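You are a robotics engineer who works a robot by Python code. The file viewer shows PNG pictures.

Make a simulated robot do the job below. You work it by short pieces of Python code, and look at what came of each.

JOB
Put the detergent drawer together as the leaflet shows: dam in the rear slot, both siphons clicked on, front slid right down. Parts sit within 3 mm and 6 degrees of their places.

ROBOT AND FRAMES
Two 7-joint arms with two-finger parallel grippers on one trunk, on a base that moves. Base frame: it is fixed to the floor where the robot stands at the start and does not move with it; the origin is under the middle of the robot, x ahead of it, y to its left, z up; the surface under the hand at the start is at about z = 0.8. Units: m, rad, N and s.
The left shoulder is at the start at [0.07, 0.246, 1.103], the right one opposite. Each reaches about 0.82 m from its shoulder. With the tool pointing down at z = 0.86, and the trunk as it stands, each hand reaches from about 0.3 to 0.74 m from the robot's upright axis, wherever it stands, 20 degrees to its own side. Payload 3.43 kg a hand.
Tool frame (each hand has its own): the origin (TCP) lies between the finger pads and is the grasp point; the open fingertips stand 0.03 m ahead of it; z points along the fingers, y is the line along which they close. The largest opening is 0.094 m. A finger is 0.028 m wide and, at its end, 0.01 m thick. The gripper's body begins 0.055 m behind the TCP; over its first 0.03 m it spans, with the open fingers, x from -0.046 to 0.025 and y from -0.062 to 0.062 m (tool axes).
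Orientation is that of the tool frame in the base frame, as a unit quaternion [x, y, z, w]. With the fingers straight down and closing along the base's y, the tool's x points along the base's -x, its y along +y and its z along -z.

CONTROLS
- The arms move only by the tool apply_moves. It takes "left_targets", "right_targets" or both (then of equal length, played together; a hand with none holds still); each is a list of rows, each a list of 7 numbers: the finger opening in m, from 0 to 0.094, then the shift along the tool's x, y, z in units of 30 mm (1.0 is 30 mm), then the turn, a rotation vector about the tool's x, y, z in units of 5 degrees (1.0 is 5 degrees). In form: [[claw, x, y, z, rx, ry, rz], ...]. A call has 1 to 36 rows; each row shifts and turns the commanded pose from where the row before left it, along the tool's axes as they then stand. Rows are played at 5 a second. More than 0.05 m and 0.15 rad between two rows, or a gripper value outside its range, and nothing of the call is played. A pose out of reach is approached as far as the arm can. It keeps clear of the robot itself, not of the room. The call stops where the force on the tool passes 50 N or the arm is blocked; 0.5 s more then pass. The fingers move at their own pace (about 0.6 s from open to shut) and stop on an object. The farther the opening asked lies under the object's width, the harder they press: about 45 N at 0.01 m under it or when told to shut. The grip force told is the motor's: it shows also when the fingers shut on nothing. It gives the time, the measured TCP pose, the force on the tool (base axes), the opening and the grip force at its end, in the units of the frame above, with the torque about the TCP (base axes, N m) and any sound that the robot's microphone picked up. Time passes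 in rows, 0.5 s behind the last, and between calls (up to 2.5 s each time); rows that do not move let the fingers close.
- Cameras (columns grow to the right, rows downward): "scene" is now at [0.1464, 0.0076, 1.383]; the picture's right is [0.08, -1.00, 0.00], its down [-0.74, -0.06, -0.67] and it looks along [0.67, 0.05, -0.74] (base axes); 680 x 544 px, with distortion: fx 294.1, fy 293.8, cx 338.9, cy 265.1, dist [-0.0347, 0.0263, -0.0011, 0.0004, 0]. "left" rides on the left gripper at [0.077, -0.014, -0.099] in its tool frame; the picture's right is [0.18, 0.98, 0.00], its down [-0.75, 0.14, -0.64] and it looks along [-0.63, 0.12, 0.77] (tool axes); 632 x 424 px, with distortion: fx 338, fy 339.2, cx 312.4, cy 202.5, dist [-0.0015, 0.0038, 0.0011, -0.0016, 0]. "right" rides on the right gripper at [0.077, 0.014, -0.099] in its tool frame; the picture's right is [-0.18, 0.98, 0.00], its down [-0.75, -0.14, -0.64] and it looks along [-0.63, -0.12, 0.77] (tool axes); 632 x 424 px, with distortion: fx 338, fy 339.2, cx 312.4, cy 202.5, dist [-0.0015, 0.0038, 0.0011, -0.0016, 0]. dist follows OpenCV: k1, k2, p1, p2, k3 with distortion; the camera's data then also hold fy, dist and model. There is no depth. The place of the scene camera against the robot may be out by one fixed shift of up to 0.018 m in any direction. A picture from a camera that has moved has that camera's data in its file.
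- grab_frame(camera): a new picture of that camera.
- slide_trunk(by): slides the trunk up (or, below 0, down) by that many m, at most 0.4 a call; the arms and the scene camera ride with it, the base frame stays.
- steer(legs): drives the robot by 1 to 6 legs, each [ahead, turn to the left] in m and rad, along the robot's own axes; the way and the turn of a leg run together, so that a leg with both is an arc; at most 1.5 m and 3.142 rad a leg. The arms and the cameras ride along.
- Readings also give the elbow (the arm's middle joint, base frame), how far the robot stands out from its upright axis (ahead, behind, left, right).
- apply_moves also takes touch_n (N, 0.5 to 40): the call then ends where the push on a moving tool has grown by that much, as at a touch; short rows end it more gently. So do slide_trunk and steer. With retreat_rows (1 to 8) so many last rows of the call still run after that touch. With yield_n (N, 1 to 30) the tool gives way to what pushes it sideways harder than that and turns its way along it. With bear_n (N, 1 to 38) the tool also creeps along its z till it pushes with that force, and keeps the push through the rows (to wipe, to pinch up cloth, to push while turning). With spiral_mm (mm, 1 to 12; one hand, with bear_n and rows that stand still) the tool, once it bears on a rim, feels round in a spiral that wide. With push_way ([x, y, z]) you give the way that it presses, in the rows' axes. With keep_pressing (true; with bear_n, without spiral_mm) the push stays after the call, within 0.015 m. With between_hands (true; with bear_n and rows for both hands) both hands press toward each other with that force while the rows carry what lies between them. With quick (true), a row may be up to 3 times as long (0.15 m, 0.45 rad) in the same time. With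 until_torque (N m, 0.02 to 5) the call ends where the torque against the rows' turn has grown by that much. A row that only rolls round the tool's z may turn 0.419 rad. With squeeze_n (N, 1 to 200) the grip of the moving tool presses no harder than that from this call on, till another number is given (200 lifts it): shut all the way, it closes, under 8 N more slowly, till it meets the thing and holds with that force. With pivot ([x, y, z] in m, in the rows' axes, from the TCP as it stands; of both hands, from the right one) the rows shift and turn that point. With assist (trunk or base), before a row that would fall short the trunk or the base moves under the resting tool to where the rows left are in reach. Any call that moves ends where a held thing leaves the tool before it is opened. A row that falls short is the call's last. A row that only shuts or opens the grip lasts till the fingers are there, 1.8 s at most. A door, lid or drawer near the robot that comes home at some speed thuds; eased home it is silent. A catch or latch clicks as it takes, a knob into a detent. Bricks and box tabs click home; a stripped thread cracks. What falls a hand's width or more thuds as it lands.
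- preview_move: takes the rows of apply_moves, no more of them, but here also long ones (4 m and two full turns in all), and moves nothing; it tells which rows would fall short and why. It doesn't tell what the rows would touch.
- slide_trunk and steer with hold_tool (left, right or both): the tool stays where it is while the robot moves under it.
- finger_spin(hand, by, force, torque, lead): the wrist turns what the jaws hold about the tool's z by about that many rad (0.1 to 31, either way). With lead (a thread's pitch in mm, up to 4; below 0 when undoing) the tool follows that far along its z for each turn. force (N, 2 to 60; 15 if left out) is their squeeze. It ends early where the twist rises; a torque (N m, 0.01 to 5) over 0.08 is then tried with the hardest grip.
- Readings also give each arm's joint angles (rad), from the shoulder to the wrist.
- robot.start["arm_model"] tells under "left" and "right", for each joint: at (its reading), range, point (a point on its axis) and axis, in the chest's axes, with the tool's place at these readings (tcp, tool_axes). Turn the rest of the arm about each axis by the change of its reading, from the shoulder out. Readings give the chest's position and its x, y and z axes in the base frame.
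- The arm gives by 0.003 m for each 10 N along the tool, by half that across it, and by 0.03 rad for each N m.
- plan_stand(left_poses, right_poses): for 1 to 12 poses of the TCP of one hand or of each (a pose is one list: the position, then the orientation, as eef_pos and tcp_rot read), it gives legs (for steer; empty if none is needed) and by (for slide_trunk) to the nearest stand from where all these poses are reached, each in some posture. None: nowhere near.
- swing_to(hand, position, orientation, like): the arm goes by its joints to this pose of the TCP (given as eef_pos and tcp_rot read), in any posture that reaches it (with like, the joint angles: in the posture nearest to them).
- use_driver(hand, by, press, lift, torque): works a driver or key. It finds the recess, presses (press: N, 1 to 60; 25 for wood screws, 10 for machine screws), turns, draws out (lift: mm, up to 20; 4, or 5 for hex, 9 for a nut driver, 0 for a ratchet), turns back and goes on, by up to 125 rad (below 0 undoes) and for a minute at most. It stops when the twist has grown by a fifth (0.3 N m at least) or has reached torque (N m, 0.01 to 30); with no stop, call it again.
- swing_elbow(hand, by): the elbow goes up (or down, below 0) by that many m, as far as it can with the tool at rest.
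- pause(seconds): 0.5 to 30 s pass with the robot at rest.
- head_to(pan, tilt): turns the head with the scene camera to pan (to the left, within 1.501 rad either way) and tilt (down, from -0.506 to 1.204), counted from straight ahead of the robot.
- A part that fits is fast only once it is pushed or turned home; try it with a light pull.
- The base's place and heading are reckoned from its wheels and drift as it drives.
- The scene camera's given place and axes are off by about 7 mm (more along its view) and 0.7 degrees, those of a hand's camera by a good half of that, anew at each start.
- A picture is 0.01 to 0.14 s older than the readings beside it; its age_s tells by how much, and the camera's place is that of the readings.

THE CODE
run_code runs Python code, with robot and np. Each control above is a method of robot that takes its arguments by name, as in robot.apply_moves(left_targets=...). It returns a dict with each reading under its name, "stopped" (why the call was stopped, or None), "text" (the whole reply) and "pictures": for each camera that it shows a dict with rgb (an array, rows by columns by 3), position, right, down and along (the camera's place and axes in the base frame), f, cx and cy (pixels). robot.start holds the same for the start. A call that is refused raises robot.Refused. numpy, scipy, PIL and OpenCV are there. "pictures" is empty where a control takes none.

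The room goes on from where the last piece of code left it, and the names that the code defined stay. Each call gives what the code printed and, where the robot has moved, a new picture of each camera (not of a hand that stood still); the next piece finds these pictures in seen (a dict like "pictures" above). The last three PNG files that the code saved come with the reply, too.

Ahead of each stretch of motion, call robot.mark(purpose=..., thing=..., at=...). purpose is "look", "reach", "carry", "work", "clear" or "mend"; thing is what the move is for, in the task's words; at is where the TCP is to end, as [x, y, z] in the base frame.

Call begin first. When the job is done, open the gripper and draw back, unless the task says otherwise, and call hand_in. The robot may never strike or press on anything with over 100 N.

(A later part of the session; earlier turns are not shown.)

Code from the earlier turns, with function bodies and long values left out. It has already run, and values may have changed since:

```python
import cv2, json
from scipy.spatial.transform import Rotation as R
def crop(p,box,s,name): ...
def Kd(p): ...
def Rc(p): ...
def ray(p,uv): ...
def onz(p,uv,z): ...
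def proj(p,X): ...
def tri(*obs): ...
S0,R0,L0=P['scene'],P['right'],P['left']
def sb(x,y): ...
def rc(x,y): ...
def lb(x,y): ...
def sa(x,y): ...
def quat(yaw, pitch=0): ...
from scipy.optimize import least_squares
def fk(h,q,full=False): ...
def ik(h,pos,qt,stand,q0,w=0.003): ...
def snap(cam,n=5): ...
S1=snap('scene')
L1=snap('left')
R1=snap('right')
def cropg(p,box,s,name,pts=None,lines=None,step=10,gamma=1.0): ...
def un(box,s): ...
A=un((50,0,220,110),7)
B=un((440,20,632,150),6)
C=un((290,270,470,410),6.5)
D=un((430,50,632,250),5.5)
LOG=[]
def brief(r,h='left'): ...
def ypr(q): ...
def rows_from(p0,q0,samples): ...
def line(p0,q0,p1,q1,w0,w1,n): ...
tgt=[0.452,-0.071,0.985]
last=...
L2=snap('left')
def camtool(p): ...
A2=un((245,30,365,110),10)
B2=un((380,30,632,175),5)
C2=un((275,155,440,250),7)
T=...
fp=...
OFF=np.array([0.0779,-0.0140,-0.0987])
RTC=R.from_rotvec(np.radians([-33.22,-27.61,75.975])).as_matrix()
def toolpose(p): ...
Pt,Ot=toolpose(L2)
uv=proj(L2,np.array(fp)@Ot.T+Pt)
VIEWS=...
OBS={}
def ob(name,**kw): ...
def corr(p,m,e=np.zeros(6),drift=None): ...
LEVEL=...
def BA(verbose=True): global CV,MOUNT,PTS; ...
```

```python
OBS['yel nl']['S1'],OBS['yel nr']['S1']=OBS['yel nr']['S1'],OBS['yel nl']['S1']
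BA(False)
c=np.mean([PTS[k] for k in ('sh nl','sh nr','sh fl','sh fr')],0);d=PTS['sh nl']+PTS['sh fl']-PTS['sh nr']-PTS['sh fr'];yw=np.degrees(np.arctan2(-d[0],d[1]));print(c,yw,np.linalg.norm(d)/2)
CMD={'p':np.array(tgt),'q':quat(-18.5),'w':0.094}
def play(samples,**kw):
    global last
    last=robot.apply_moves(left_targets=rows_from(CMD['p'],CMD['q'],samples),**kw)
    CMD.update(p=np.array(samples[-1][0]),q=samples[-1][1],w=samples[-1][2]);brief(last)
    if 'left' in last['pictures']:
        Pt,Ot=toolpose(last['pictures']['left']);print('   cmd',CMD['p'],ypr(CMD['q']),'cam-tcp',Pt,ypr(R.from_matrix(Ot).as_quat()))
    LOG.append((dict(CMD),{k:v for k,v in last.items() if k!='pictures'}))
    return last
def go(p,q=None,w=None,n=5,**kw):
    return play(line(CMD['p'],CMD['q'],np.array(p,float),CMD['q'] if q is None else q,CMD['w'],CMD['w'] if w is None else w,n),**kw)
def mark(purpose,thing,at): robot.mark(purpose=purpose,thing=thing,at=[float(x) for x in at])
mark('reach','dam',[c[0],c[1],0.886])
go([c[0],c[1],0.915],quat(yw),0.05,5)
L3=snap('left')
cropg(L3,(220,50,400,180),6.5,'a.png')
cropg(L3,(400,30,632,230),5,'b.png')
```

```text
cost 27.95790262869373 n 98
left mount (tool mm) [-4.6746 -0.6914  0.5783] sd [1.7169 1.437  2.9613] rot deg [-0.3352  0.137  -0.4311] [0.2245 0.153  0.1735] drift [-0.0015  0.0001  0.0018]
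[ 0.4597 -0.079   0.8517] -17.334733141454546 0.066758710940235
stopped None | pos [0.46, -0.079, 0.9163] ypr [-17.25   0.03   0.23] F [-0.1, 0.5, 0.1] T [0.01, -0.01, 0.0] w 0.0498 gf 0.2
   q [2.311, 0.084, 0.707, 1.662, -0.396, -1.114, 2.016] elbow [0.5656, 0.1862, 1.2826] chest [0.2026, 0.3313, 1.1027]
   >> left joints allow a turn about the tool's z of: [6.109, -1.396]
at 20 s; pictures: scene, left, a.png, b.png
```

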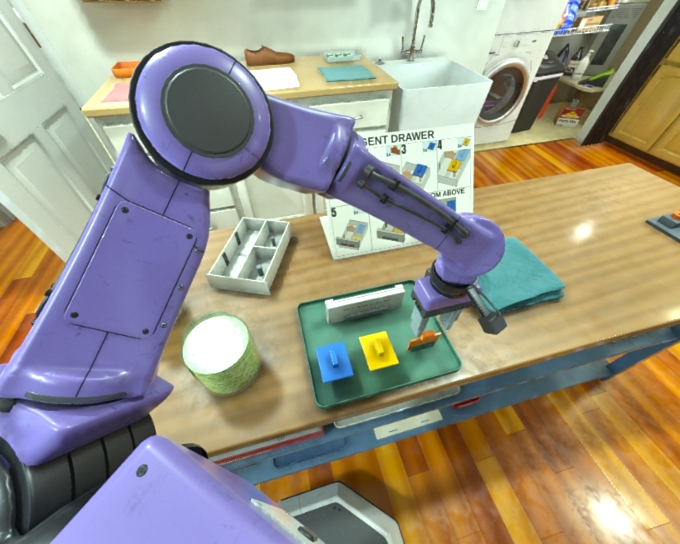

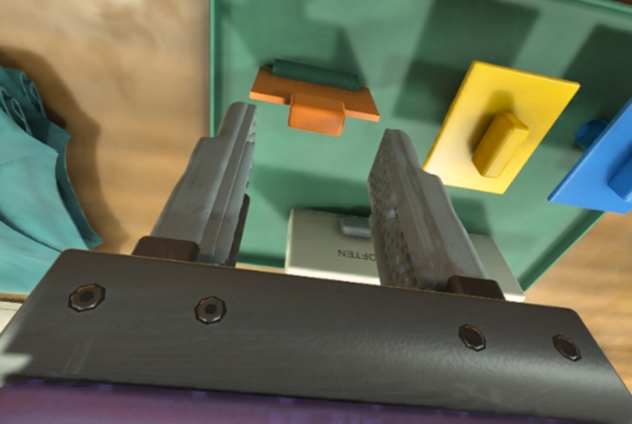

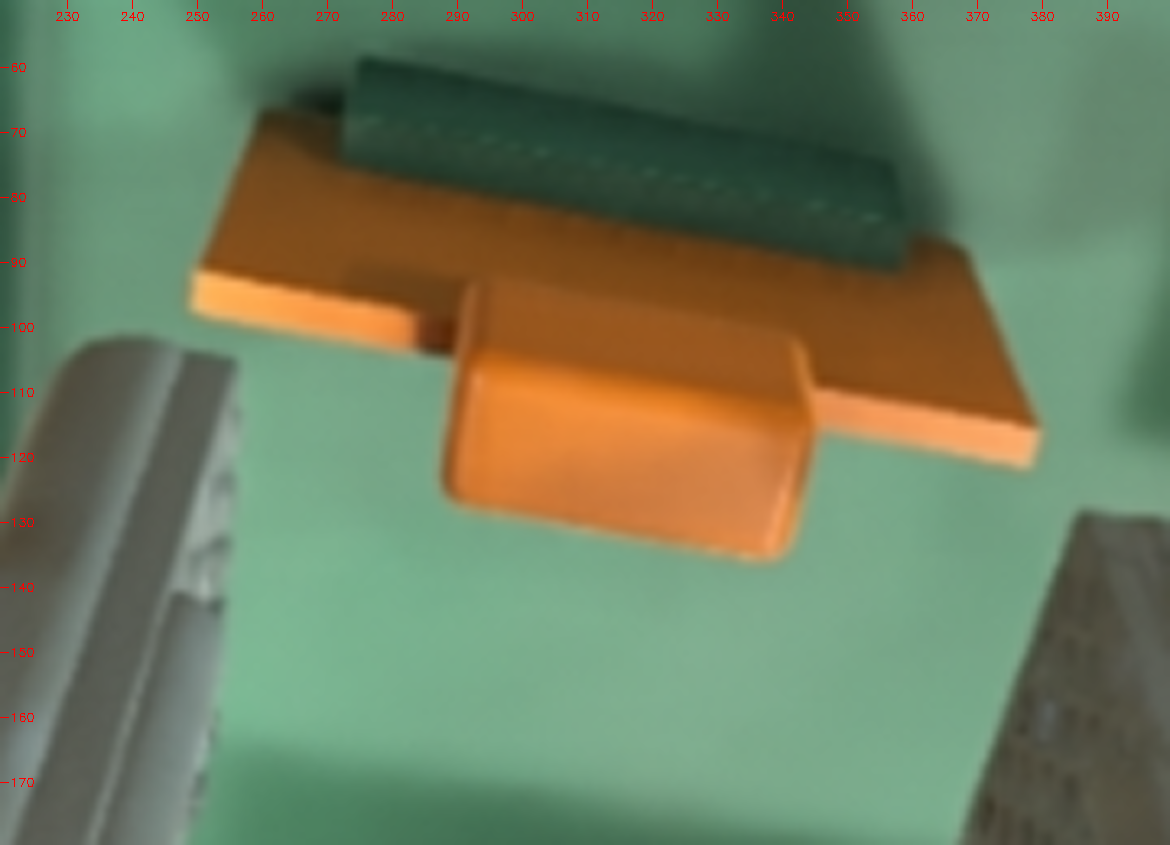

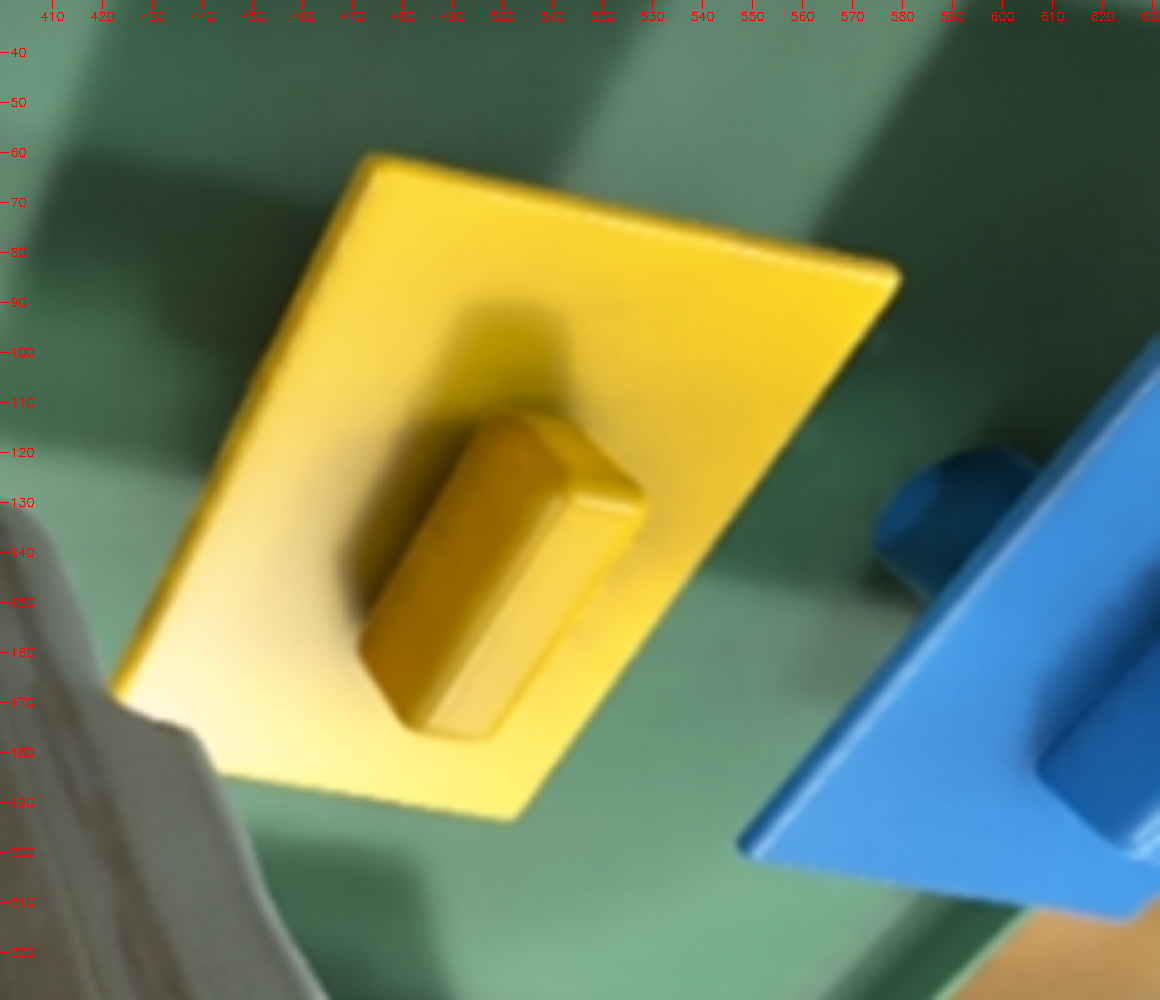

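```python
A3=un((220,50,400,180),6.5);B3=un((400,30,632,230),5)
VIEWS['L3']=(L3,'left',1)
for k,uv in {'sh nl':A3(1044,428),'sh fl':A3(1032,470),'sh nr':A3(194,267),'sh fr':A3(190,310),'bot nl':A3(968,247),'bot nr':A3(261,107),'tab top fl':A3(787,566),'tab top fr':A3(440,500),
 'yel nl':B3(905,273),'yel nr':B3(376,163),'yel fl':B3(514,823),'blue fr':B3(745,858)}.items(): ob(k,L3=uv)
# plate corners: top face only
OBS['yel nr']['L2']=B2(215,50);OBS['yel nl']['L2']=B2(624,127);OBS['yel fr']['L2']=B2(48,530)
Fa=un((80,80,230,270),5);Fb=un((400,125,560,310),5)
FING=[(1,-1,0.094,Fa(592,73)),(-1,-1,0.094,Fa(603,378)),(1,1,0.094,Fb(185,64)),(-1,1,0.094,Fb(61,318)),(1,-1,0.0498,A3(239,357)),(1,1,0.0498,A3(1078,509))]
TCAM=dict(L2);TCAM['position']=OFF;TCAM['right'],TCAM['down'],TCAM['along']=RTC.T
def BA(verbose=True):
    global MOUNT,PTS,CV,TC
    vn=list(VIEWS);pn=[k for k in OBS if len([v for v in OBS[k] if v in VIEWS])>1];cams=['left','right','scene']
    X0=np.array([tri(*[(VIEWS[v][0],uv) for v,uv in OBS[k].items() if v in VIEWS])[0] for k in pn])
    nv=len(vn);o=24+6*nv
    sig=np.r_[[.0025,.0025,.004,.005,.005,.005]*2,[.012,.012,.014,.01,.01,.01],[.02,.02,.03],[.0004,.0004,.0004,.0007,.0007,.0007]*nv,[.001,.002,.0007]]
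    idx={v:[i for i,k in enumerate(pn) if v in OBS[k]] for v in vn};U={v:np.array([OBS[pn[i]][v] for i in idx[v]]) for v in vn}
    def views(x): return {v:corr(VIEWS[v][0],x[6*cams.index(VIEWS[v][1]):][:6],x[21+6*i:27+6*i],x[18:21] if VIEWS[v][2]==0 else None) for i,v in enumerate(vn)}
    def fing(x):
        a,b,c=x[o-3:o]
        return proj(corr(TCAM,x[:6]),[[sx*(.014+a),sy*(w/2+b),.03+c] for sx,sy,w,_ in FING])-np.array([f[3] for f in FING])
    def f(x):
        X=x[o:].reshape(-1,3);V=views(x);res=[x[:o]/sig,fing(x).ravel()/0.6]
        for v in vn:
            if idx[v]: res.append(((proj(V[v],X[idx[v]])-U[v])/(0.4 if VIEWS[v][1]=='left' else 0.7)).ravel())
        for g in LEVEL:
            z=np.array([X[pn.index(k),2] for k in g if k in pn])
            if len(z)>1: res.append((z-z.mean())/0.0004)
        return np.concatenate(res)
    s=least_squares(f,np.r_[np.zeros(o),X0.ravel()],x_scale=0.001,loss='soft_l1',f_scale=2,max_nfev=25)
    x=s.x;cov=np.linalg.inv(s.jac.T@s.jac);sd=np.sqrt(np.diag(cov))
    MOUNT={c:x[6*i:6*i+6] for i,c in enumerate(cams)};PTS=dict(zip(pn,x[o:].reshape(-1,3)));CV=views(x);TC=corr(TCAM,x[:6])
    print('cost',s.cost,'n',len(s.fun)-len(x),'finger',x[o-3:o],np.round(fing(x),1).tolist())
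    print('left mount (tool mm)',RTC@x[:3]*1e3,'sd',np.sqrt(np.diag(RTC@cov[:3,:3]@RTC.T))*1e3,'rot deg',np.degrees(x[3:6]),np.degrees(sd[3:6]),'drift',x[18:21])
    print({v:np.round(x[21+6*i:27+6*i]*1e3,1).tolist() for i,v in enumerate(vn) if v[0]=='L'})
    if verbose:
        for k in pn:
            if verbose is True or k.startswith(verbose): print(k,PTS[k],{v:np.round(proj(CV[v],PTS[k])[0]-uv,1).tolist() for v,uv in OBS[k].items() if v in VIEWS})
BA()
print(CMD,toolpose(L3)[0],ypr(R.from_matrix(toolpose(L3)[1]).as_quat()));camtool(L3)
c=np.mean([PTS[k] for k in ('sh nl','sh nr','sh fl','sh fr')],0);d=PTS['sh nl']+PTS['sh fl']-PTS['sh nr']-PTS['sh fr'];yw=np.degrees(np.arctan2(-d[0],d[1]));print(c,yw,np.linalg.norm(d)/2)
print(np.mean([PTS[k] for k in PTS if k.startswith('tab')],0))
```

```text
cost 42.24615477246766 n 134 finger [-0.0003  0.0013 -0.0002] [[0.2, -0.2], [-0.4, -0.5], [-0.2, -0.1], [-0.2, 0.4], [0.2, 0.1], [0.2, 0.1]]
left mount (tool mm) [-4.8131 -1.2159  4.3025] sd [0.7457 0.3212 1.2008] rot deg [-0.516   0.095  -0.3666] [0.1569 0.107  0.0974] drift [-0.0014 -0.0004  0.0009]
{'L0': [0.2, 0.1, -0.1, 0.2, -0.1, 0.1], 'L1': [-0.1, -0.3, 0.3, -0.4, 0.2, 0.3], 'L2': [-0.2, 0.2, 0.2, 0.3, 0.0, -0.4], 'L3': [-0.0, 0.0, -0.3, -0.1, 0.1, 0.2]}
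tab top nl [ 0.4582 -0.0653  0.8644] {'L1': [-0.0, 0.1], 'L2': [0.0, 0.0], 'R1': [-0.2, -0.2]}
tab top fl [ 0.4687 -0.0685  0.8662] {'L1': [-0.0, -0.0], 'L2': [-0.1, 0.1], 'R1': [0.6, 0.2], 'L3': [0.1, -0.2]}
tab top fr [ 0.4607 -0.093   0.8665] {'L1': [0.1, 0.1], 'L2': [0.0, -0.4], 'R1': [-0.5, 0.3], 'L3': [0.1, 0.3]}
tab top nr [ 0.4501 -0.0897  0.8657] {'L1': [0.0, 0.5], 'L2': [0.4, -0.2], 'R1': [-0.6, 0.8]}
sh nl [ 0.4684 -0.0472  0.8493] {'L1': [-0.2, 0.0], 'L2': [0.2, 0.2], 'R1': [0.1, -0.2], 'L3': [-0.1, -0.1]}
sh fl [ 0.4716 -0.0481  0.8497] {'L1': [0.2, 0.4], 'L2': [0.3, 0.0], 'R1': [0.2, -0.2], 'L3': [-0.2, -0.3]}
sh nr [ 0.4484 -0.1107  0.8493] {'L1': [-0.1, -0.2], 'L2': [-0.1, 0.2], 'L3': [0.0, -0.0]}
sh fr [ 0.4516 -0.1118  0.8494] {'L1': [-0.0, -0.2], 'L2': [0.0, 0.1], 'L3': [-0.1, 0.0]}
bot nl [ 0.4699 -0.0481  0.8089] {'L1': [0.0, 0.2], 'L2': [0.2, -0.2], 'R1': [0.1, 0.2], 'L3': [-0.1, 0.0]}
yel fr [ 0.5172 -0.0223  0.8428] {'L1': [-0.3, -0.3], 'L2': [-0.6, -0.0], 'R1': [0.2, -0.2], 'L0': [0.5, 0.3], 'S0': [0.5, 0.8], 'S1': [-0.4, -0.6]}
yel fl [0.5345 0.0329 0.8425] {'L1': [-0.1, -0.2], 'L2': [-0.6, 0.7], 'L0': [-0.1, 0.3], 'S0': [0.2, 0.3], 'S1': [-0.1, -0.4], 'L3': [0.4, -0.5]}
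bot nr [ 0.4501 -0.1107  0.8094] {'L2': [-0.1, -0.1], 'R1': [-0.0, -0.1], 'L3': [0.1, 0.1]}
yel nl [0.466  0.054  0.8423] {'L2': [0.2, -0.1], 'L0': [-0.2, -0.2], 'R0': [0.5, 0.1], 'S0': [0.1, 0.4], 'S1': [-0.2, -0.5], 'L3': [-0.0, 0.2]}
yel nr [ 0.449  -0.0013  0.8428] {'L2': [-0.0, -0.2], 'L0': [0.2, -0.2], 'R0': [0.5, 0.6], 'S0': [0.9, 0.7], 'S1': [0.1, 0.3], 'L3': [-0.1, 0.2]}
blue nr [0.476  0.0843 0.8428] {'L2': [0.1, 0.1], 'L0': [-0.1, 0.1], 'R0': [-0.1, -0.3], 'S0': [0.4, 0.3], 'S1': [0.1, -0.1]}
blue nl [0.4921 0.1382 0.843 ] {'L2': [-0.0, 0.1], 'R0': [0.1, -0.4], 'S0': [-0.4, 0.8], 'S1': [0.0, -0.1]}
blue fr [0.5436 0.0636 0.843 ] {'L2': [0.0, -0.0], 'R0': [-0.1, 0.0], 'S0': [0.2, 0.3], 'S1': [-0.5, -0.5], 'L3': [0.0, -0.1]}
blue fl [0.5606 0.1181 0.8431] {'L2': [0.1, -0.2], 'R0': [-1.1, 0.1], 'S0': [-0.4, -0.2], 'S1': [-0.6, -0.6]}
fr top rr [ 0.5816 -0.1154  0.867 ] {'L2': [-0.1, 0.1], 'R1': [-0.2, -0.4], 'R0': [0.1, 0.1]}
fr hook r [ 0.5874 -0.0992  0.8669] {'L2': [-0.2, 0.0], 'R1': [-0.1, -0.6], 'R0': [0.4, 0.3]}
fr bot r [ 0.5536 -0.1071  0.8186] {'L2': [0.1, 0.0], 'R1': [-0.2, 0.1]}
dr bot r [0.7611 0.1369 0.8012] {'L1': [0.2, -0.1], 'L0': [-0.3, -0.2], 'S0': [0.1, -0.6]}
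{'p': array([ 0.4597, -0.079 ,  0.915 ]), 'q': array([0.1507, 0.9886, 0.    , 0.    ]), 'w': 0.05} [ 0.461  -0.0799  0.9157] [-17.24   0.     0.18]
off [ 0.0767 -0.0145 -0.0981] rot [-33.205  -27.6645  75.9446] | fk off [ 0.0773 -0.0141 -0.0994] [-33.1881 -27.686   76.0394]
[ 0.46   -0.0795  0.8494] -17.473093012762188 0.06663736282913767
[ 0.4594 -0.0791  0.8657]
at 20 s; pictures: none, as the robot has not moved
```

```python
def state():
    p=snap('left');Pt,Ot=toolpose(p);print('   cmd',CMD['p'],ypr(CMD['q']),'cam-tcp',Pt,ypr(R.from_matrix(Ot).as_quat()));return p
def hold(w,n=1,**kw): return play([(CMD['p'],CMD['q'],w)]*n,**kw)
g=np.array([0.4594,-0.079,0.882])
mark('reach','dam',g)
go(g,quat(-17.5),0.036,4,touch_n=6)
L4=state()
if last['stopped'] is None:
    hold(0.0,1,squeeze_n=40)
    L5=state()
    cropg(L5,(220,55,410,185),6,'b.png')
cropg(L4,(220,55,410,185),6,'a.png')
```

```text
stopped None | pos [0.4594, -0.0778, 0.881] ypr [-17.36   0.03   0.23] F [-0.6, 0.2, 0.3] T [0.0, 0.0, -0.03] w 0.0361 gf 0.0
   q [2.26, 0.051, 0.67, 1.665, -0.443, -1.026, 2.002] elbow [0.563, 0.1718, 1.2696] chest [0.2026, 0.3314, 1.1027]
   >> left joints allow a turn about the tool's z of: [5.76, -1.396]
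   cmd [ 0.4594 -0.079   0.882 ] [-17.5   0.    0. ] cam-tcp [ 0.4588 -0.0774  0.8826] [-17.19   0.04   0.25]
stopped None | pos [0.4594, -0.078, 0.8812] ypr [-17.36   0.03   0.23] F [0.4, -0.1, -0.2] T [0.0, 0.0, -0.03] w 0.0246 gf 39.7
   q [2.26, 0.049, 0.67, 1.663, -0.442, -1.026, 2.0] elbow [0.563, 0.1718, 1.2696] chest [0.2025, 0.3314, 1.1027]
   >> left_mean force: [0.01, 0.06, -0.1]
   >> left joints allow a turn about the tool's z of: [5.76, -1.396]
   cmd [ 0.4594 -0.079   0.882 ] [-17.5   0.    0. ] cam-tcp [ 0.4588 -0.0776  0.8828] [-17.2    0.03   0.24]
at 23 s; pictures: scene, left, b.png, a.png
```

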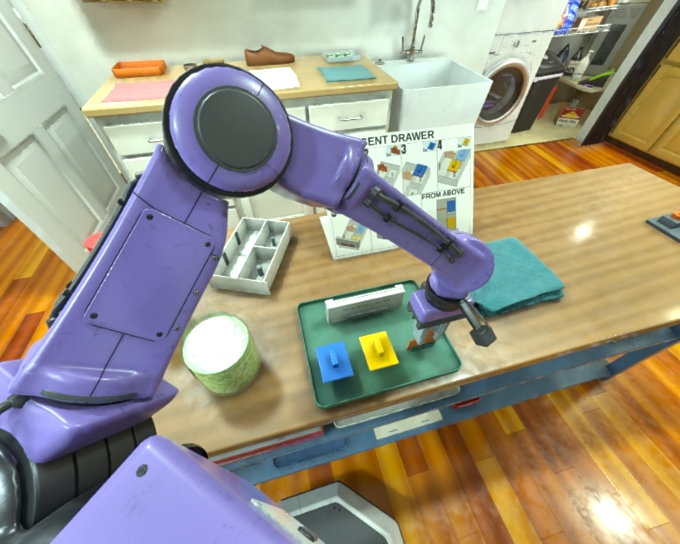

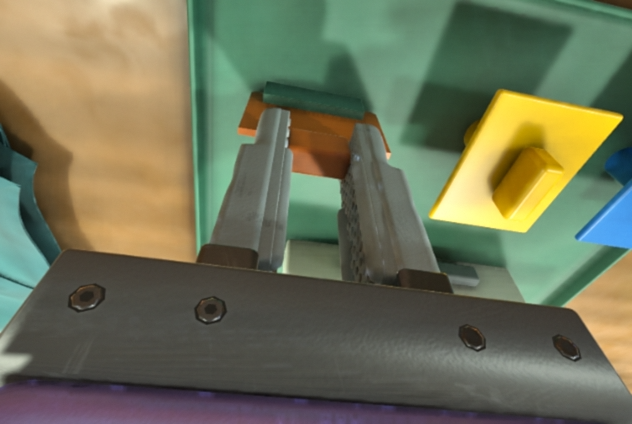

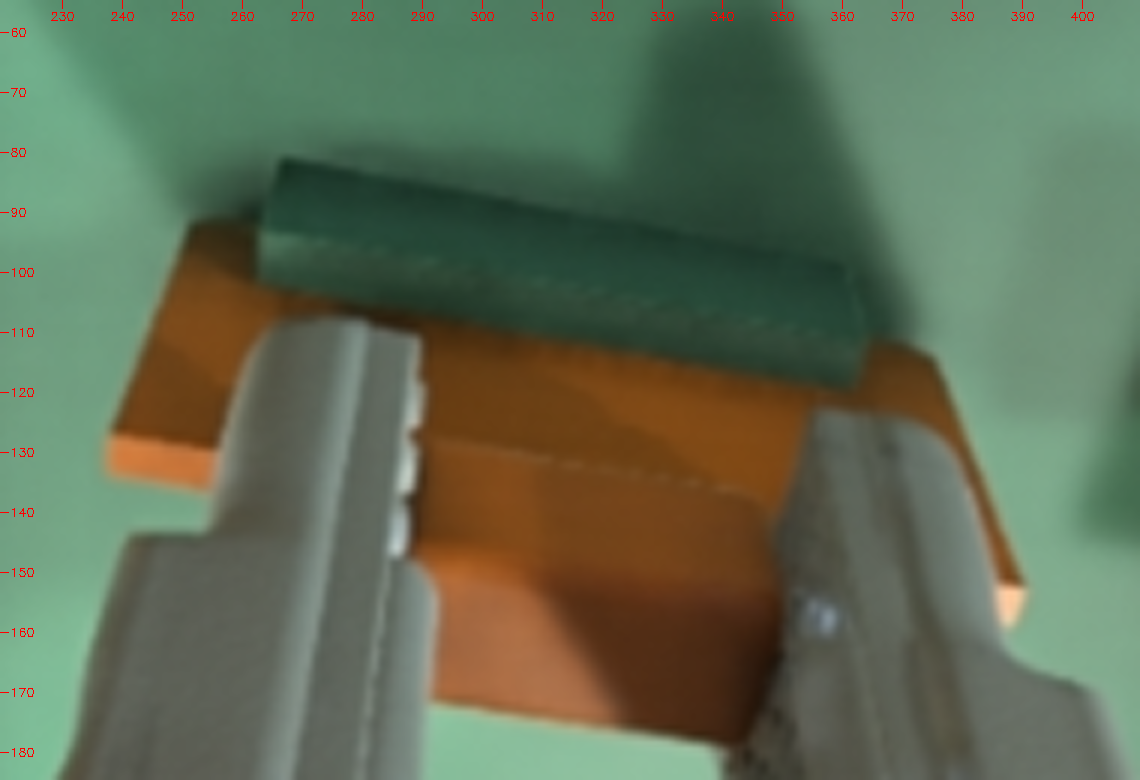

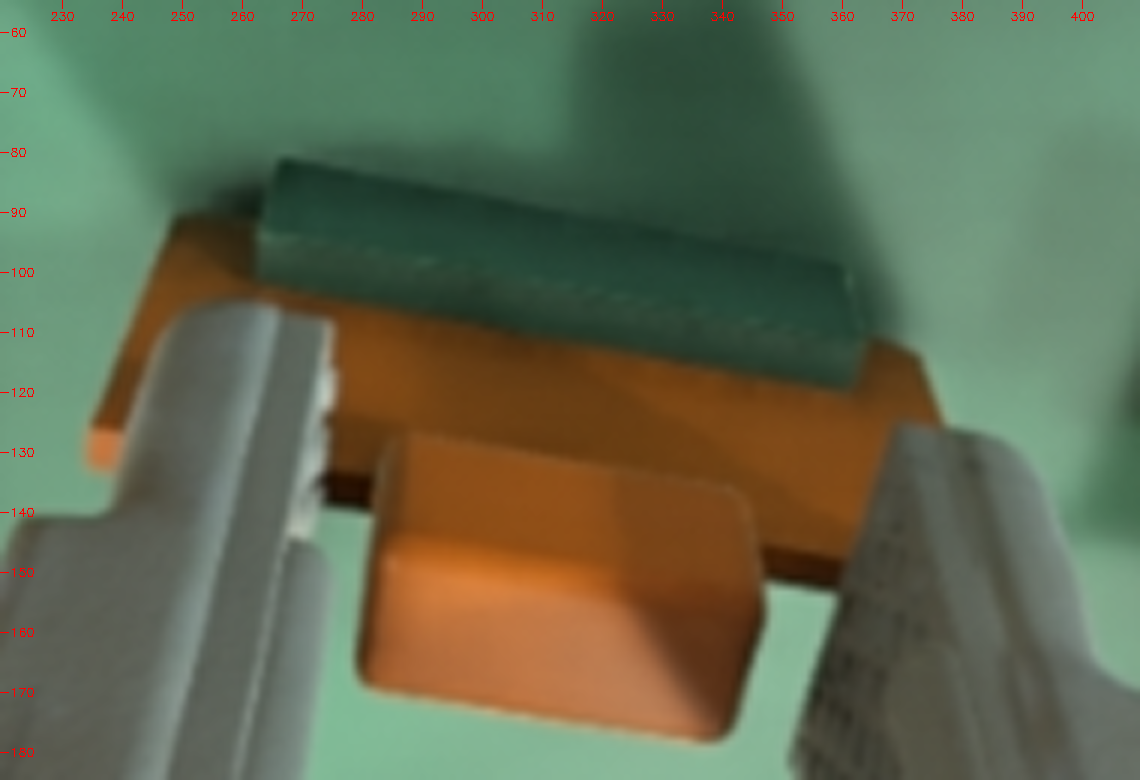

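```python
from scipy.interpolate import BSpline
def curve(ctrl,q1,w1,n,turn=(0.15,0.95),op=(0.1,0.7)):
    Pc=np.array([CMD['p']]+[np.array(c,float) for c in ctrl]);k=min(2,len(Pc)-1)
    t=np.r_[[0]*k,np.linspace(0,1,len(Pc)-k+1),[1]*k];sp=BSpline(t,Pc,k)
    u=np.linspace(0,1,500);X=sp(u);L=np.r_[0,np.cumsum(np.linalg.norm(np.diff(X,axis=0),axis=1))];L/=L[-1]
    s=np.arange(1,n+1)/n;s=0.35*s+0.65*(3*s**2-2*s**3)
    Q0=R.from_quat(CMD['q']);rv=(Q0.inv()*R.from_quat(q1)).as_rotvec();out=[]
    for x in s:
        a=np.clip((x-turn[0])/(turn[1]-turn[0]),0,1);b=np.clip((x-op[0])/(op[1]-op[0]),0,1)
        out.append((sp(np.interp(x,L,u)),(Q0*R.from_rotvec(rv*a)).as_quat(),CMD['w']+(w1-CMD['w'])*b))
    return out
def prev(samples):
    rows=rows_from(CMD['p'],CMD['q'],samples);a=np.array(rows)
    print('max step',np.linalg.norm(a[:,1:4],axis=1).max()*.03,np.radians(np.linalg.norm(a[:,4:],axis=1).max()*5))
    t=robot.preview_move(left_targets=rows)['text'];print(t);return t
sm=curve([g+[0,0,0.045],g+[0.0,0.0,0.11],[0.735,0.085,0.985]],quat(-42),0.0,17)
t=prev(sm+[(np.array([0.94,0.115,0.94]),quat(-42),0.),(np.array([0.94,0.115,0.875]),quat(-42),0.)])
if 'short' not in t or 'no row' in t.lower():
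    mark('carry','dam',[0.94,0.115,0.94])
    play(sm);L6=state()
```

```text
max step 0.2120141504711419 0.041624752720891674
every row is in reach
stopped None | pos [0.7354, 0.0882, 0.9854] ypr [-41.94   0.     0.  ] F [-0.6, 0.1, -0.2] T [0.0, 0.0, -0.05] w 0.0246 gf 39.8
   q [2.723, 0.998, 0.38, 1.885, -0.628, -1.583, 1.302] elbow [0.7082, 0.4134, 1.2439] chest [0.2025, 0.3323, 1.102]
   >> left joints allow a turn about the tool's z of: [4.538, -2.967]
   cmd [0.735 0.085 0.985] [-42.   0.   0.] cam-tcp [0.7357 0.0886 0.9865] [-41.81  -0.05  -0.07]
at 26 s; pictures: scene, left
```

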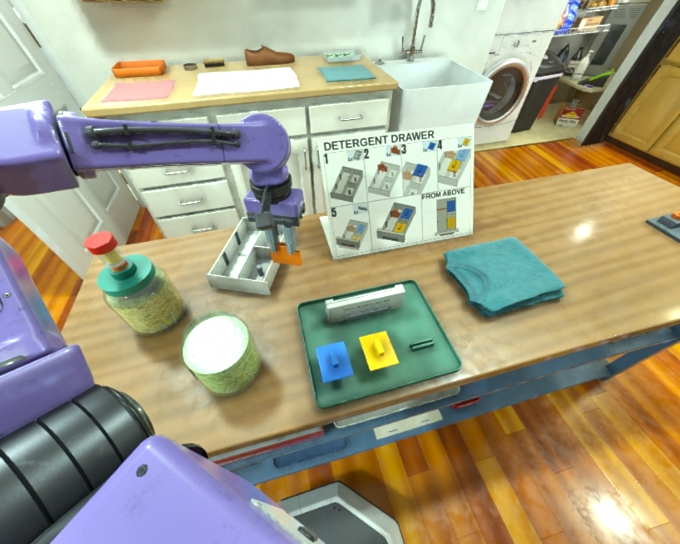

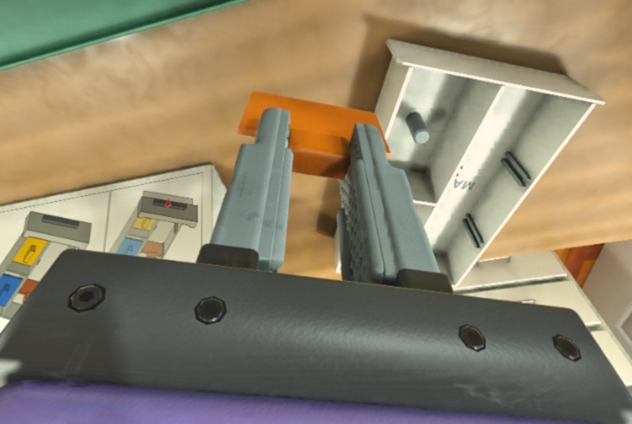

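```python
cropg(L6,(370,30,615,200),5,'a.png')
cropg(L6,(410,140,560,300),7,'b.png')
cropg(L6,(225,80,405,190),6.5,'c.png')
```

```text
at 26 s; pictures: a.png, b.png, c.png
```

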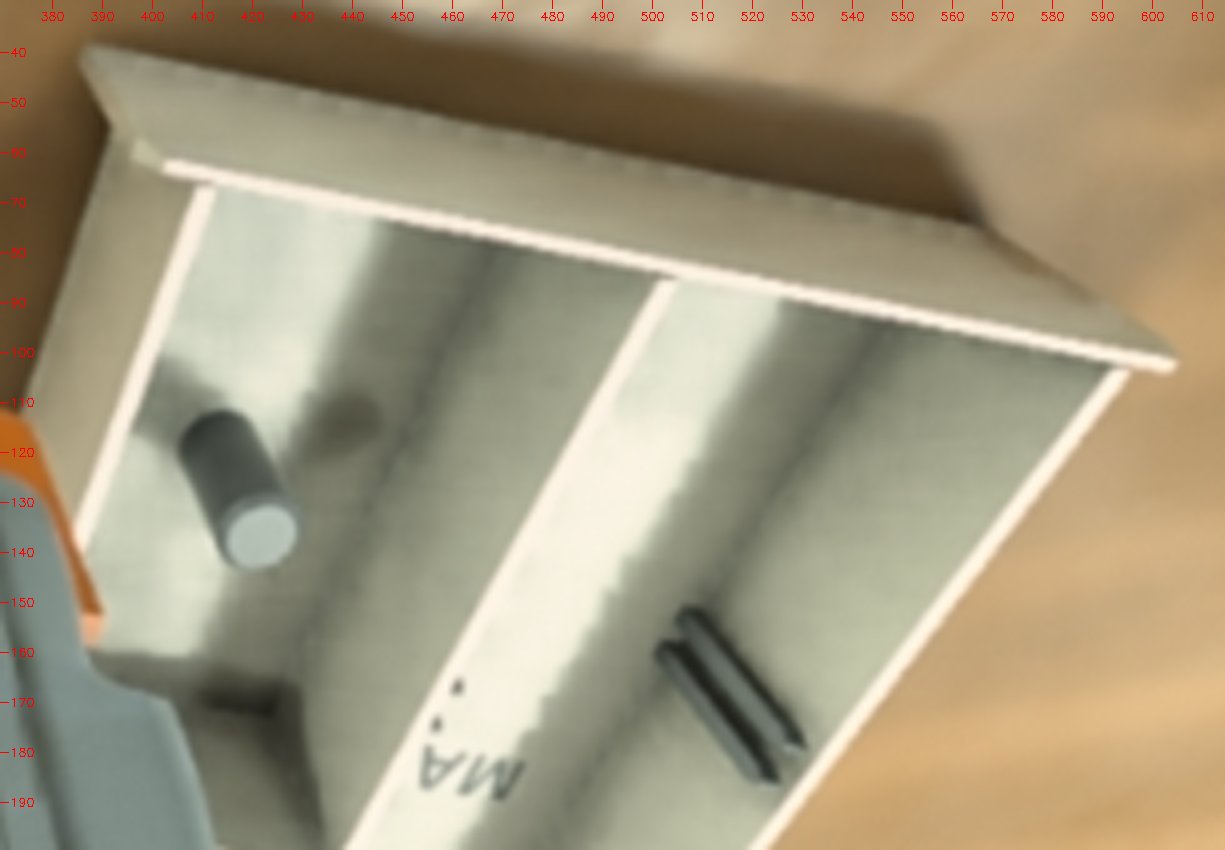

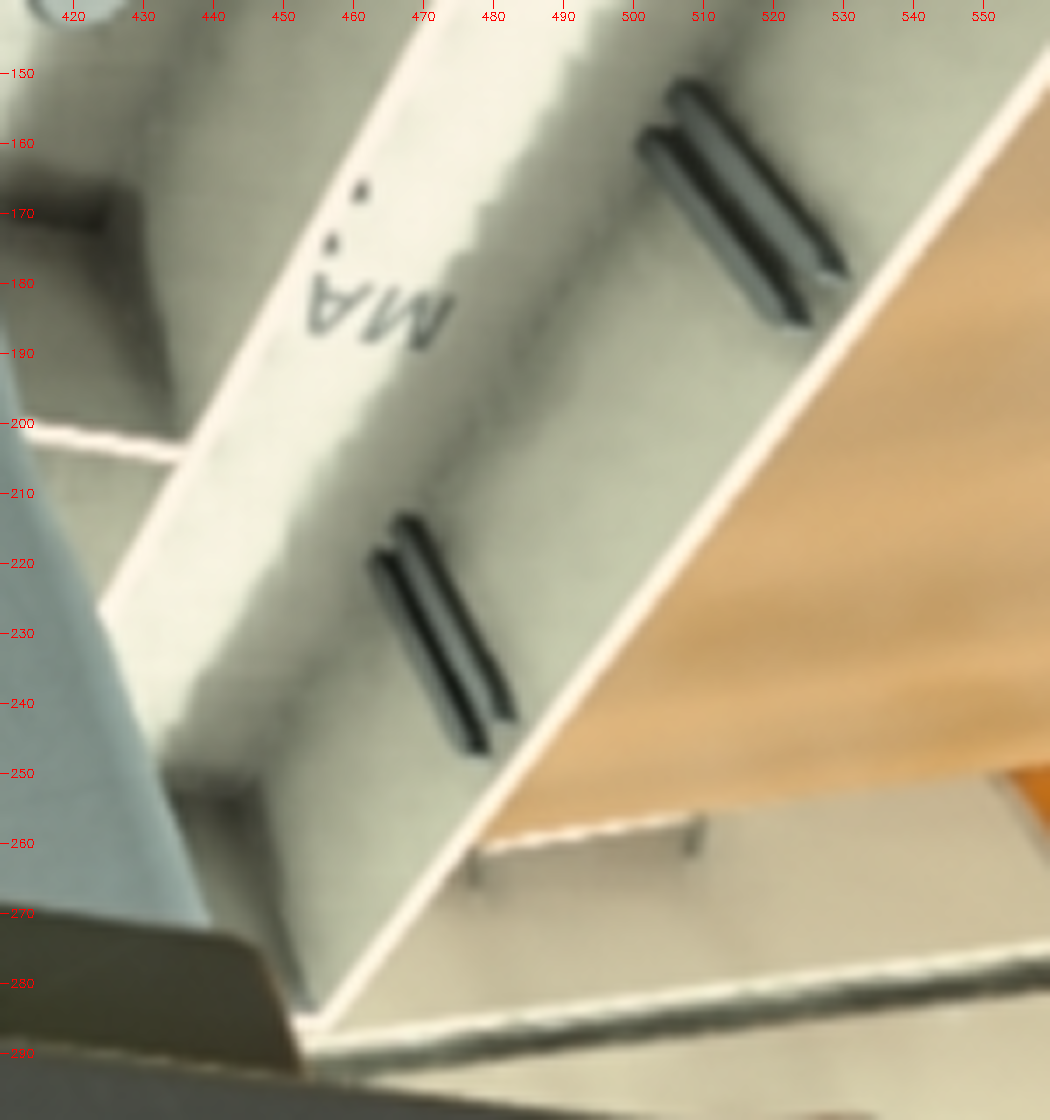

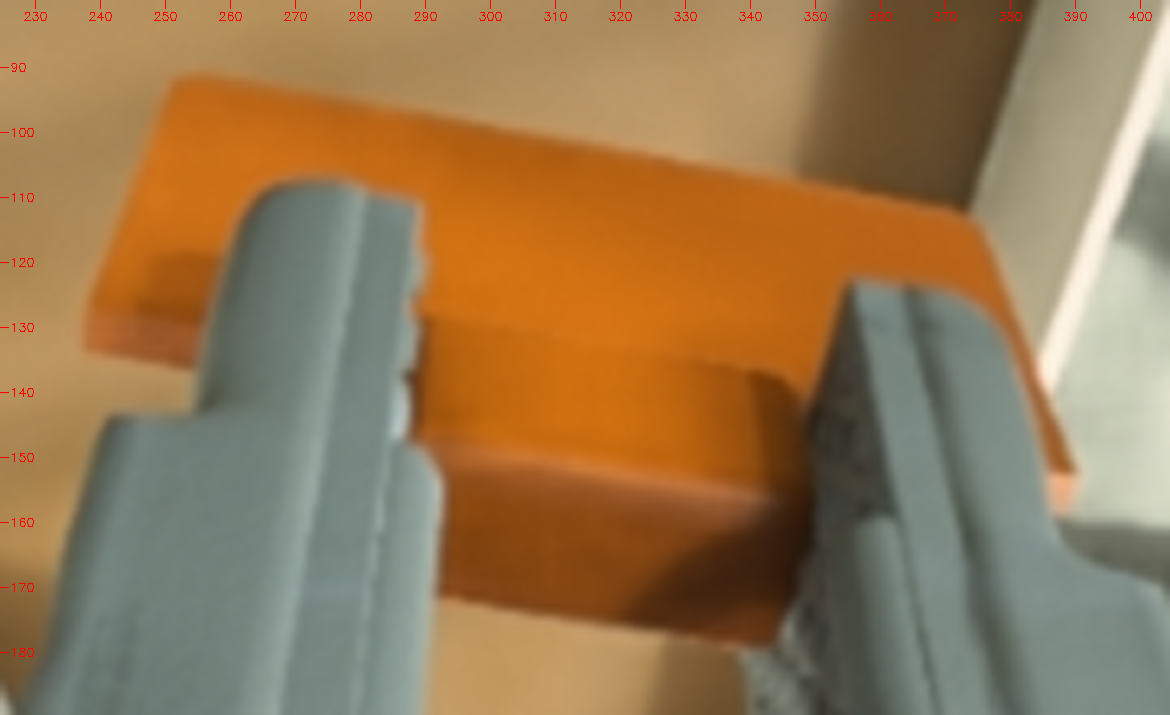

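```python
A6=un((370,30,615,200),5);B6=un((410,140,560,300),7);C6=un((225,80,405,190),6.5);A4=un((220,55,410,185),6)
VIEWS['L6']=(L6,'left',1);VIEWS['L4']=(L4,'left',1)
for k,uv in {'sh nr':A4(88,427),'sh fr':A4(85,470),'bot nr':A4(178,211),'bot nl':A4(918,352),'tab top fl':A4(732,748),'tab top fr':A4(354,687)}.items(): ob(k,L4=uv)
ob('holder r',L2=A2(313,120),L3=A3(360,55),L4=A4(281,155));ob('holder l',L2=A2(948,240),L3=A3(892,161),L4=A4(851,263))
FING+= [(1,-1,0.0361,A4(335,318)),(1,1,0.0361,A4(894,422))]
ob('dr bot r',L6=A6(86,42));ob('dr bot l',L1=D(915,58),L6=A6(985,226))
ob('dr fl r',L1=D(180,298),L6=A6(164,166));ob('dr fl l',L1=D(1078,161),L6=A6(1175,366))
ob('dr j r',L1=D(219,293),L6=A6(209,176));ob('dr j m',L1=D(604,235),L6=A6(673,271));ob('dr j l',L1=D(1033,168),L6=A6(1129,358))
ob('dr rear l',L1=D(674,1036),L6=B6(316,1029));ob('dr cross',L1=D(473,729),L6=B6(192,454))
ob('dr post f',L1=D(329,497),L6=A6(262,537))
ob('dr rib f1',L1=D(866,522),L6=B6(850,277));ob('dr rib f2',L1=D(852,552),L6=B6(812,327));ob('dr rib r1',L1=D(743,824),L6=B6(519,723));ob('dr rib r2',L1=D(732,848),L6=B6(491,757))
LEVEL.append(['dr fl r','dr fl l','dr j r','dr j m','dr j l','dr rear l','dr cross'])
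BA(('dr','sh','bot'))
d=PTS['dr rear l']-PTS['dr j l'];print(np.degrees(np.arctan2(d[1],d[0])),np.linalg.norm(d))
d2=PTS['dr fl l']-PTS['dr fl r'];print(np.degrees(np.arctan2(-d2[0],d2[1])),np.linalg.norm(d2))
psi=np.arctan2(d[1],d[0]);Rd=R.from_euler('z',psi).as_matrix();Od=PTS['dr j m']
for k in PTS:
    if k.startswith('dr'): print(k,(PTS[k]-Od)@Rd*1e3)
# dam in the tool frame
for k,uv in {'sh nr':A4(107,434),'sh fr':A4(105,474),'sh nl':A4(1028,588),'sh fl':A4(1014,629)}.items(): print(k,onz(TC,uv,0.0328)*1e3)
for k,uv in {'bot nr':C6(178,70),'bot nl':C6(980,215)}.items(): print(k,onz(TC,uv,0.0735)*1e3)
```

```text
cost 68.01251005157803 n 178 finger [-0.0004  0.0009 -0.0002] [[0.3, -0.2], [-0.3, -0.4], [-0.1, -0.2], [-0.1, 0.4], [0.7, 0.1], [-0.1, -0.0], [-0.6, 0.3], [0.4, -0.0]]
left mount (tool mm) [-5.6158 -1.1992  5.0085] sd [0.5998 0.2713 1.0362] rot deg [-0.4023  0.1313 -0.3144] [0.1359 0.0937 0.0805] drift [-0.0011 -0.0004  0.001 ]
{'L0': [0.2, 0.1, -0.1, 0.1, -0.2, 0.1], 'L1': [-0.1, -0.0, 0.8, -0.4, 0.0, 0.3], 'L2': [-0.3, 0.4, 0.2, 0.4, 0.1, -0.2], 'L3': [-0.3, 0.2, -0.3, 0.1, 0.4, 0.3], 'L6': [-0.3, -0.1, -0.3, 0.0, 0.3, -0.0], 'L4': [0.8, -0.4, -0.1, -0.2, -0.4, -0.3]}
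sh nl [ 0.4686 -0.047   0.8485] {'L1': [-0.2, -0.0], 'L2': [0.2, 0.2], 'R1': [0.2, -0.1], 'L3': [-0.1, -0.0]}
sh fl [ 0.4718 -0.048   0.8488] {'L1': [0.1, 0.3], 'L2': [0.3, 0.0], 'R1': [0.2, -0.2], 'L3': [-0.2, -0.3]}
sh nr [ 0.4486 -0.1105  0.8486] {'L1': [-0.2, -0.0], 'L2': [-0.2, 0.3], 'L3': [-0.0, 0.3], 'L4': [0.2, -0.4]}
sh fr [ 0.4518 -0.1116  0.8487] {'L1': [-0.1, -0.1], 'L2': [-0.0, 0.2], 'L3': [-0.1, 0.3], 'L4': [0.1, -0.3]}
bot nl [ 0.4701 -0.0478  0.8077] {'L1': [0.1, 0.0], 'L2': [0.2, -0.4], 'R1': [0.0, 0.2], 'L3': [-0.2, -0.1], 'L4': [0.0, 0.3]}
bot nr [ 0.4512 -0.1111  0.8051] {'L2': [-0.1, -0.0], 'R1': [-0.4, -0.5], 'L3': [0.1, -0.1], 'L4': [-0.0, 0.2]}
dr bot r [0.7626 0.137  0.7987] {'L1': [-0.0, -0.0], 'L0': [-0.2, -0.2], 'S0': [0.2, -0.6], 'L6': [0.1, -0.0]}
dr bot l [0.8676 0.2553 0.7957] {'L1': [-1.3, -0.5], 'L6': [0.6, 0.6]}
dr fl r [0.7663 0.1377 0.8472] {'L1': [0.4, 0.1], 'L6': [-0.2, -0.1]}
dr fl l [0.8673 0.2528 0.8473] {'L1': [0.2, -0.0], 'L6': [-0.2, -0.0]}
dr j r [0.7708 0.1426 0.8472] {'L1': [-0.1, 0.1], 'L6': [0.1, -0.1]}
dr j m [0.8159 0.1934 0.8472] {'L1': [0.4, 0.2], 'L6': [-0.2, -0.2]}
dr j l [0.8626 0.2472 0.8473] {'L1': [0.1, 0.1], 'L6': [-0.1, -0.1]}
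dr rear l [1.0309 0.099  0.8472] {'L1': [-0.2, 0.5], 'L6': [0.3, -0.3]}
dr cross [0.9003 0.1191 0.8472] {'L1': [0.0, -0.2], 'L6': [-0.0, 0.1]}
dr post f [0.8363 0.1306 0.8331] {'L1': [0.2, -0.0], 'L6': [-0.2, -0.0]}
dr rib f1 [0.9126 0.1966 0.8481] {'L1': [-0.1, -0.1], 'L6': [0.0, 0.1]}
dr rib f2 [0.9203 0.192  0.846 ] {'L1': [0.1, 0.1], 'L6': [-0.1, -0.1]}
dr rib r1 [0.9722 0.1438 0.8485] {'L1': [0.0, -0.0], 'L6': [-0.0, 0.0]}
dr rib r2 [0.9792 0.1387 0.8471] {'L1': [0.0, -0.0], 'L6': [-0.0, -0.0]}
-41.387726681234405 0.22423302039633777
-41.29593670181241 0.15309532981904714
dr bot r [ -2.6446 -77.6047 -48.5356]
dr bot l [ -2.0456  80.602  -51.5671]
dr fl r [ -0.3498 -74.5517  -0.0261]
dr fl l [-0.5951 78.5434  0.0744]
dr j r [ -0.2296 -67.9627  -0.0104]
dr j m [0. 0. 0.]
dr j l [-0.4675 71.2774  0.032 ]
dr rear l [223.7656  71.2774   0.0027]
dr cross [112.5124   0.0805   0.0256]
dr post f [ 56.8832 -33.5782 -14.1334]
dr rib f1 [70.4664 66.3398  0.8761]
dr rib f2 [79.3444 67.9445 -1.1926]
dr rib r1 [150.1373  66.0748   1.2329]
dr rib r2 [158.7141  66.8767  -0.0758]
sh nr [  0.9612 -33.2398  32.8   ]
sh fr [ -2.166  -33.2296  32.8   ]
sh nl [ 1.2983 33.1331 32.8   ]
sh fl [-2.258  33.2997 32.8   ]
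bot nr [  0.0031 -32.7851  73.5   ]
bot nl [ 0.3458 32.3166 73.5   ]
at 26 s; pictures: none, as the robot has not moved
```

```python
def truetool(cv):
    O=Rc(cv)@Rc(TC).T;return cv['position']-O@TC['position'],O
def sync(cv):
    Pt,Ot=truetool(cv);CMD['p']=Pt;CMD['q']=R.from_matrix(Ot).as_quat();print('sync',Pt,ypr(CMD['q']))
sync(CV['L6'])
psi=np.radians(-41.35);Rd=R.from_euler('z',psi).as_matrix();Od=PTS['dr j m'].copy()
def dw(x,y,z): return Od+Rd@np.array([x,y,z])/1e3
tg=dw(154.5-1,35.7,76+12);print(tg)
sm=curve([tg+[-0.05,0,0.045],tg],quat(-41.35),0.0,11,turn=(0,0.8))
mark('carry','dam',tg)
play(sm);L7=state()
cropg(L7,(180,20,450,220),4.5,'a.png')
cropg(L7,(30,0,300,240),4,'b.png')
```

```text
sync [0.7354 0.0884 0.9861] [-41.81  -0.04  -0.08]
[0.9547 0.1188 0.9352]
stopped None | pos [0.9553, 0.115, 0.9351] ypr [-41.48  -0.24   0.34] F [-0.7, -0.7, 0.2] T [-0.03, 0.0, -0.01] w 0.0246 gf 40.1
   q [2.222, 0.969, 0.492, 1.054, -0.531, -1.588, 0.651] elbow [0.7257, 0.3547, 1.1895] chest [0.2024, 0.3324, 1.1018]
   >> left joints allow a turn about the tool's z of: [3.84, -2.967]
   cmd [0.9547 0.1188 0.9352] [-41.35   0.     0.  ] cam-tcp [0.9545 0.1147 0.9361] [-41.4   -0.2    0.34]
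at 29 s; pictures: scene, left, a.png, b.png
```

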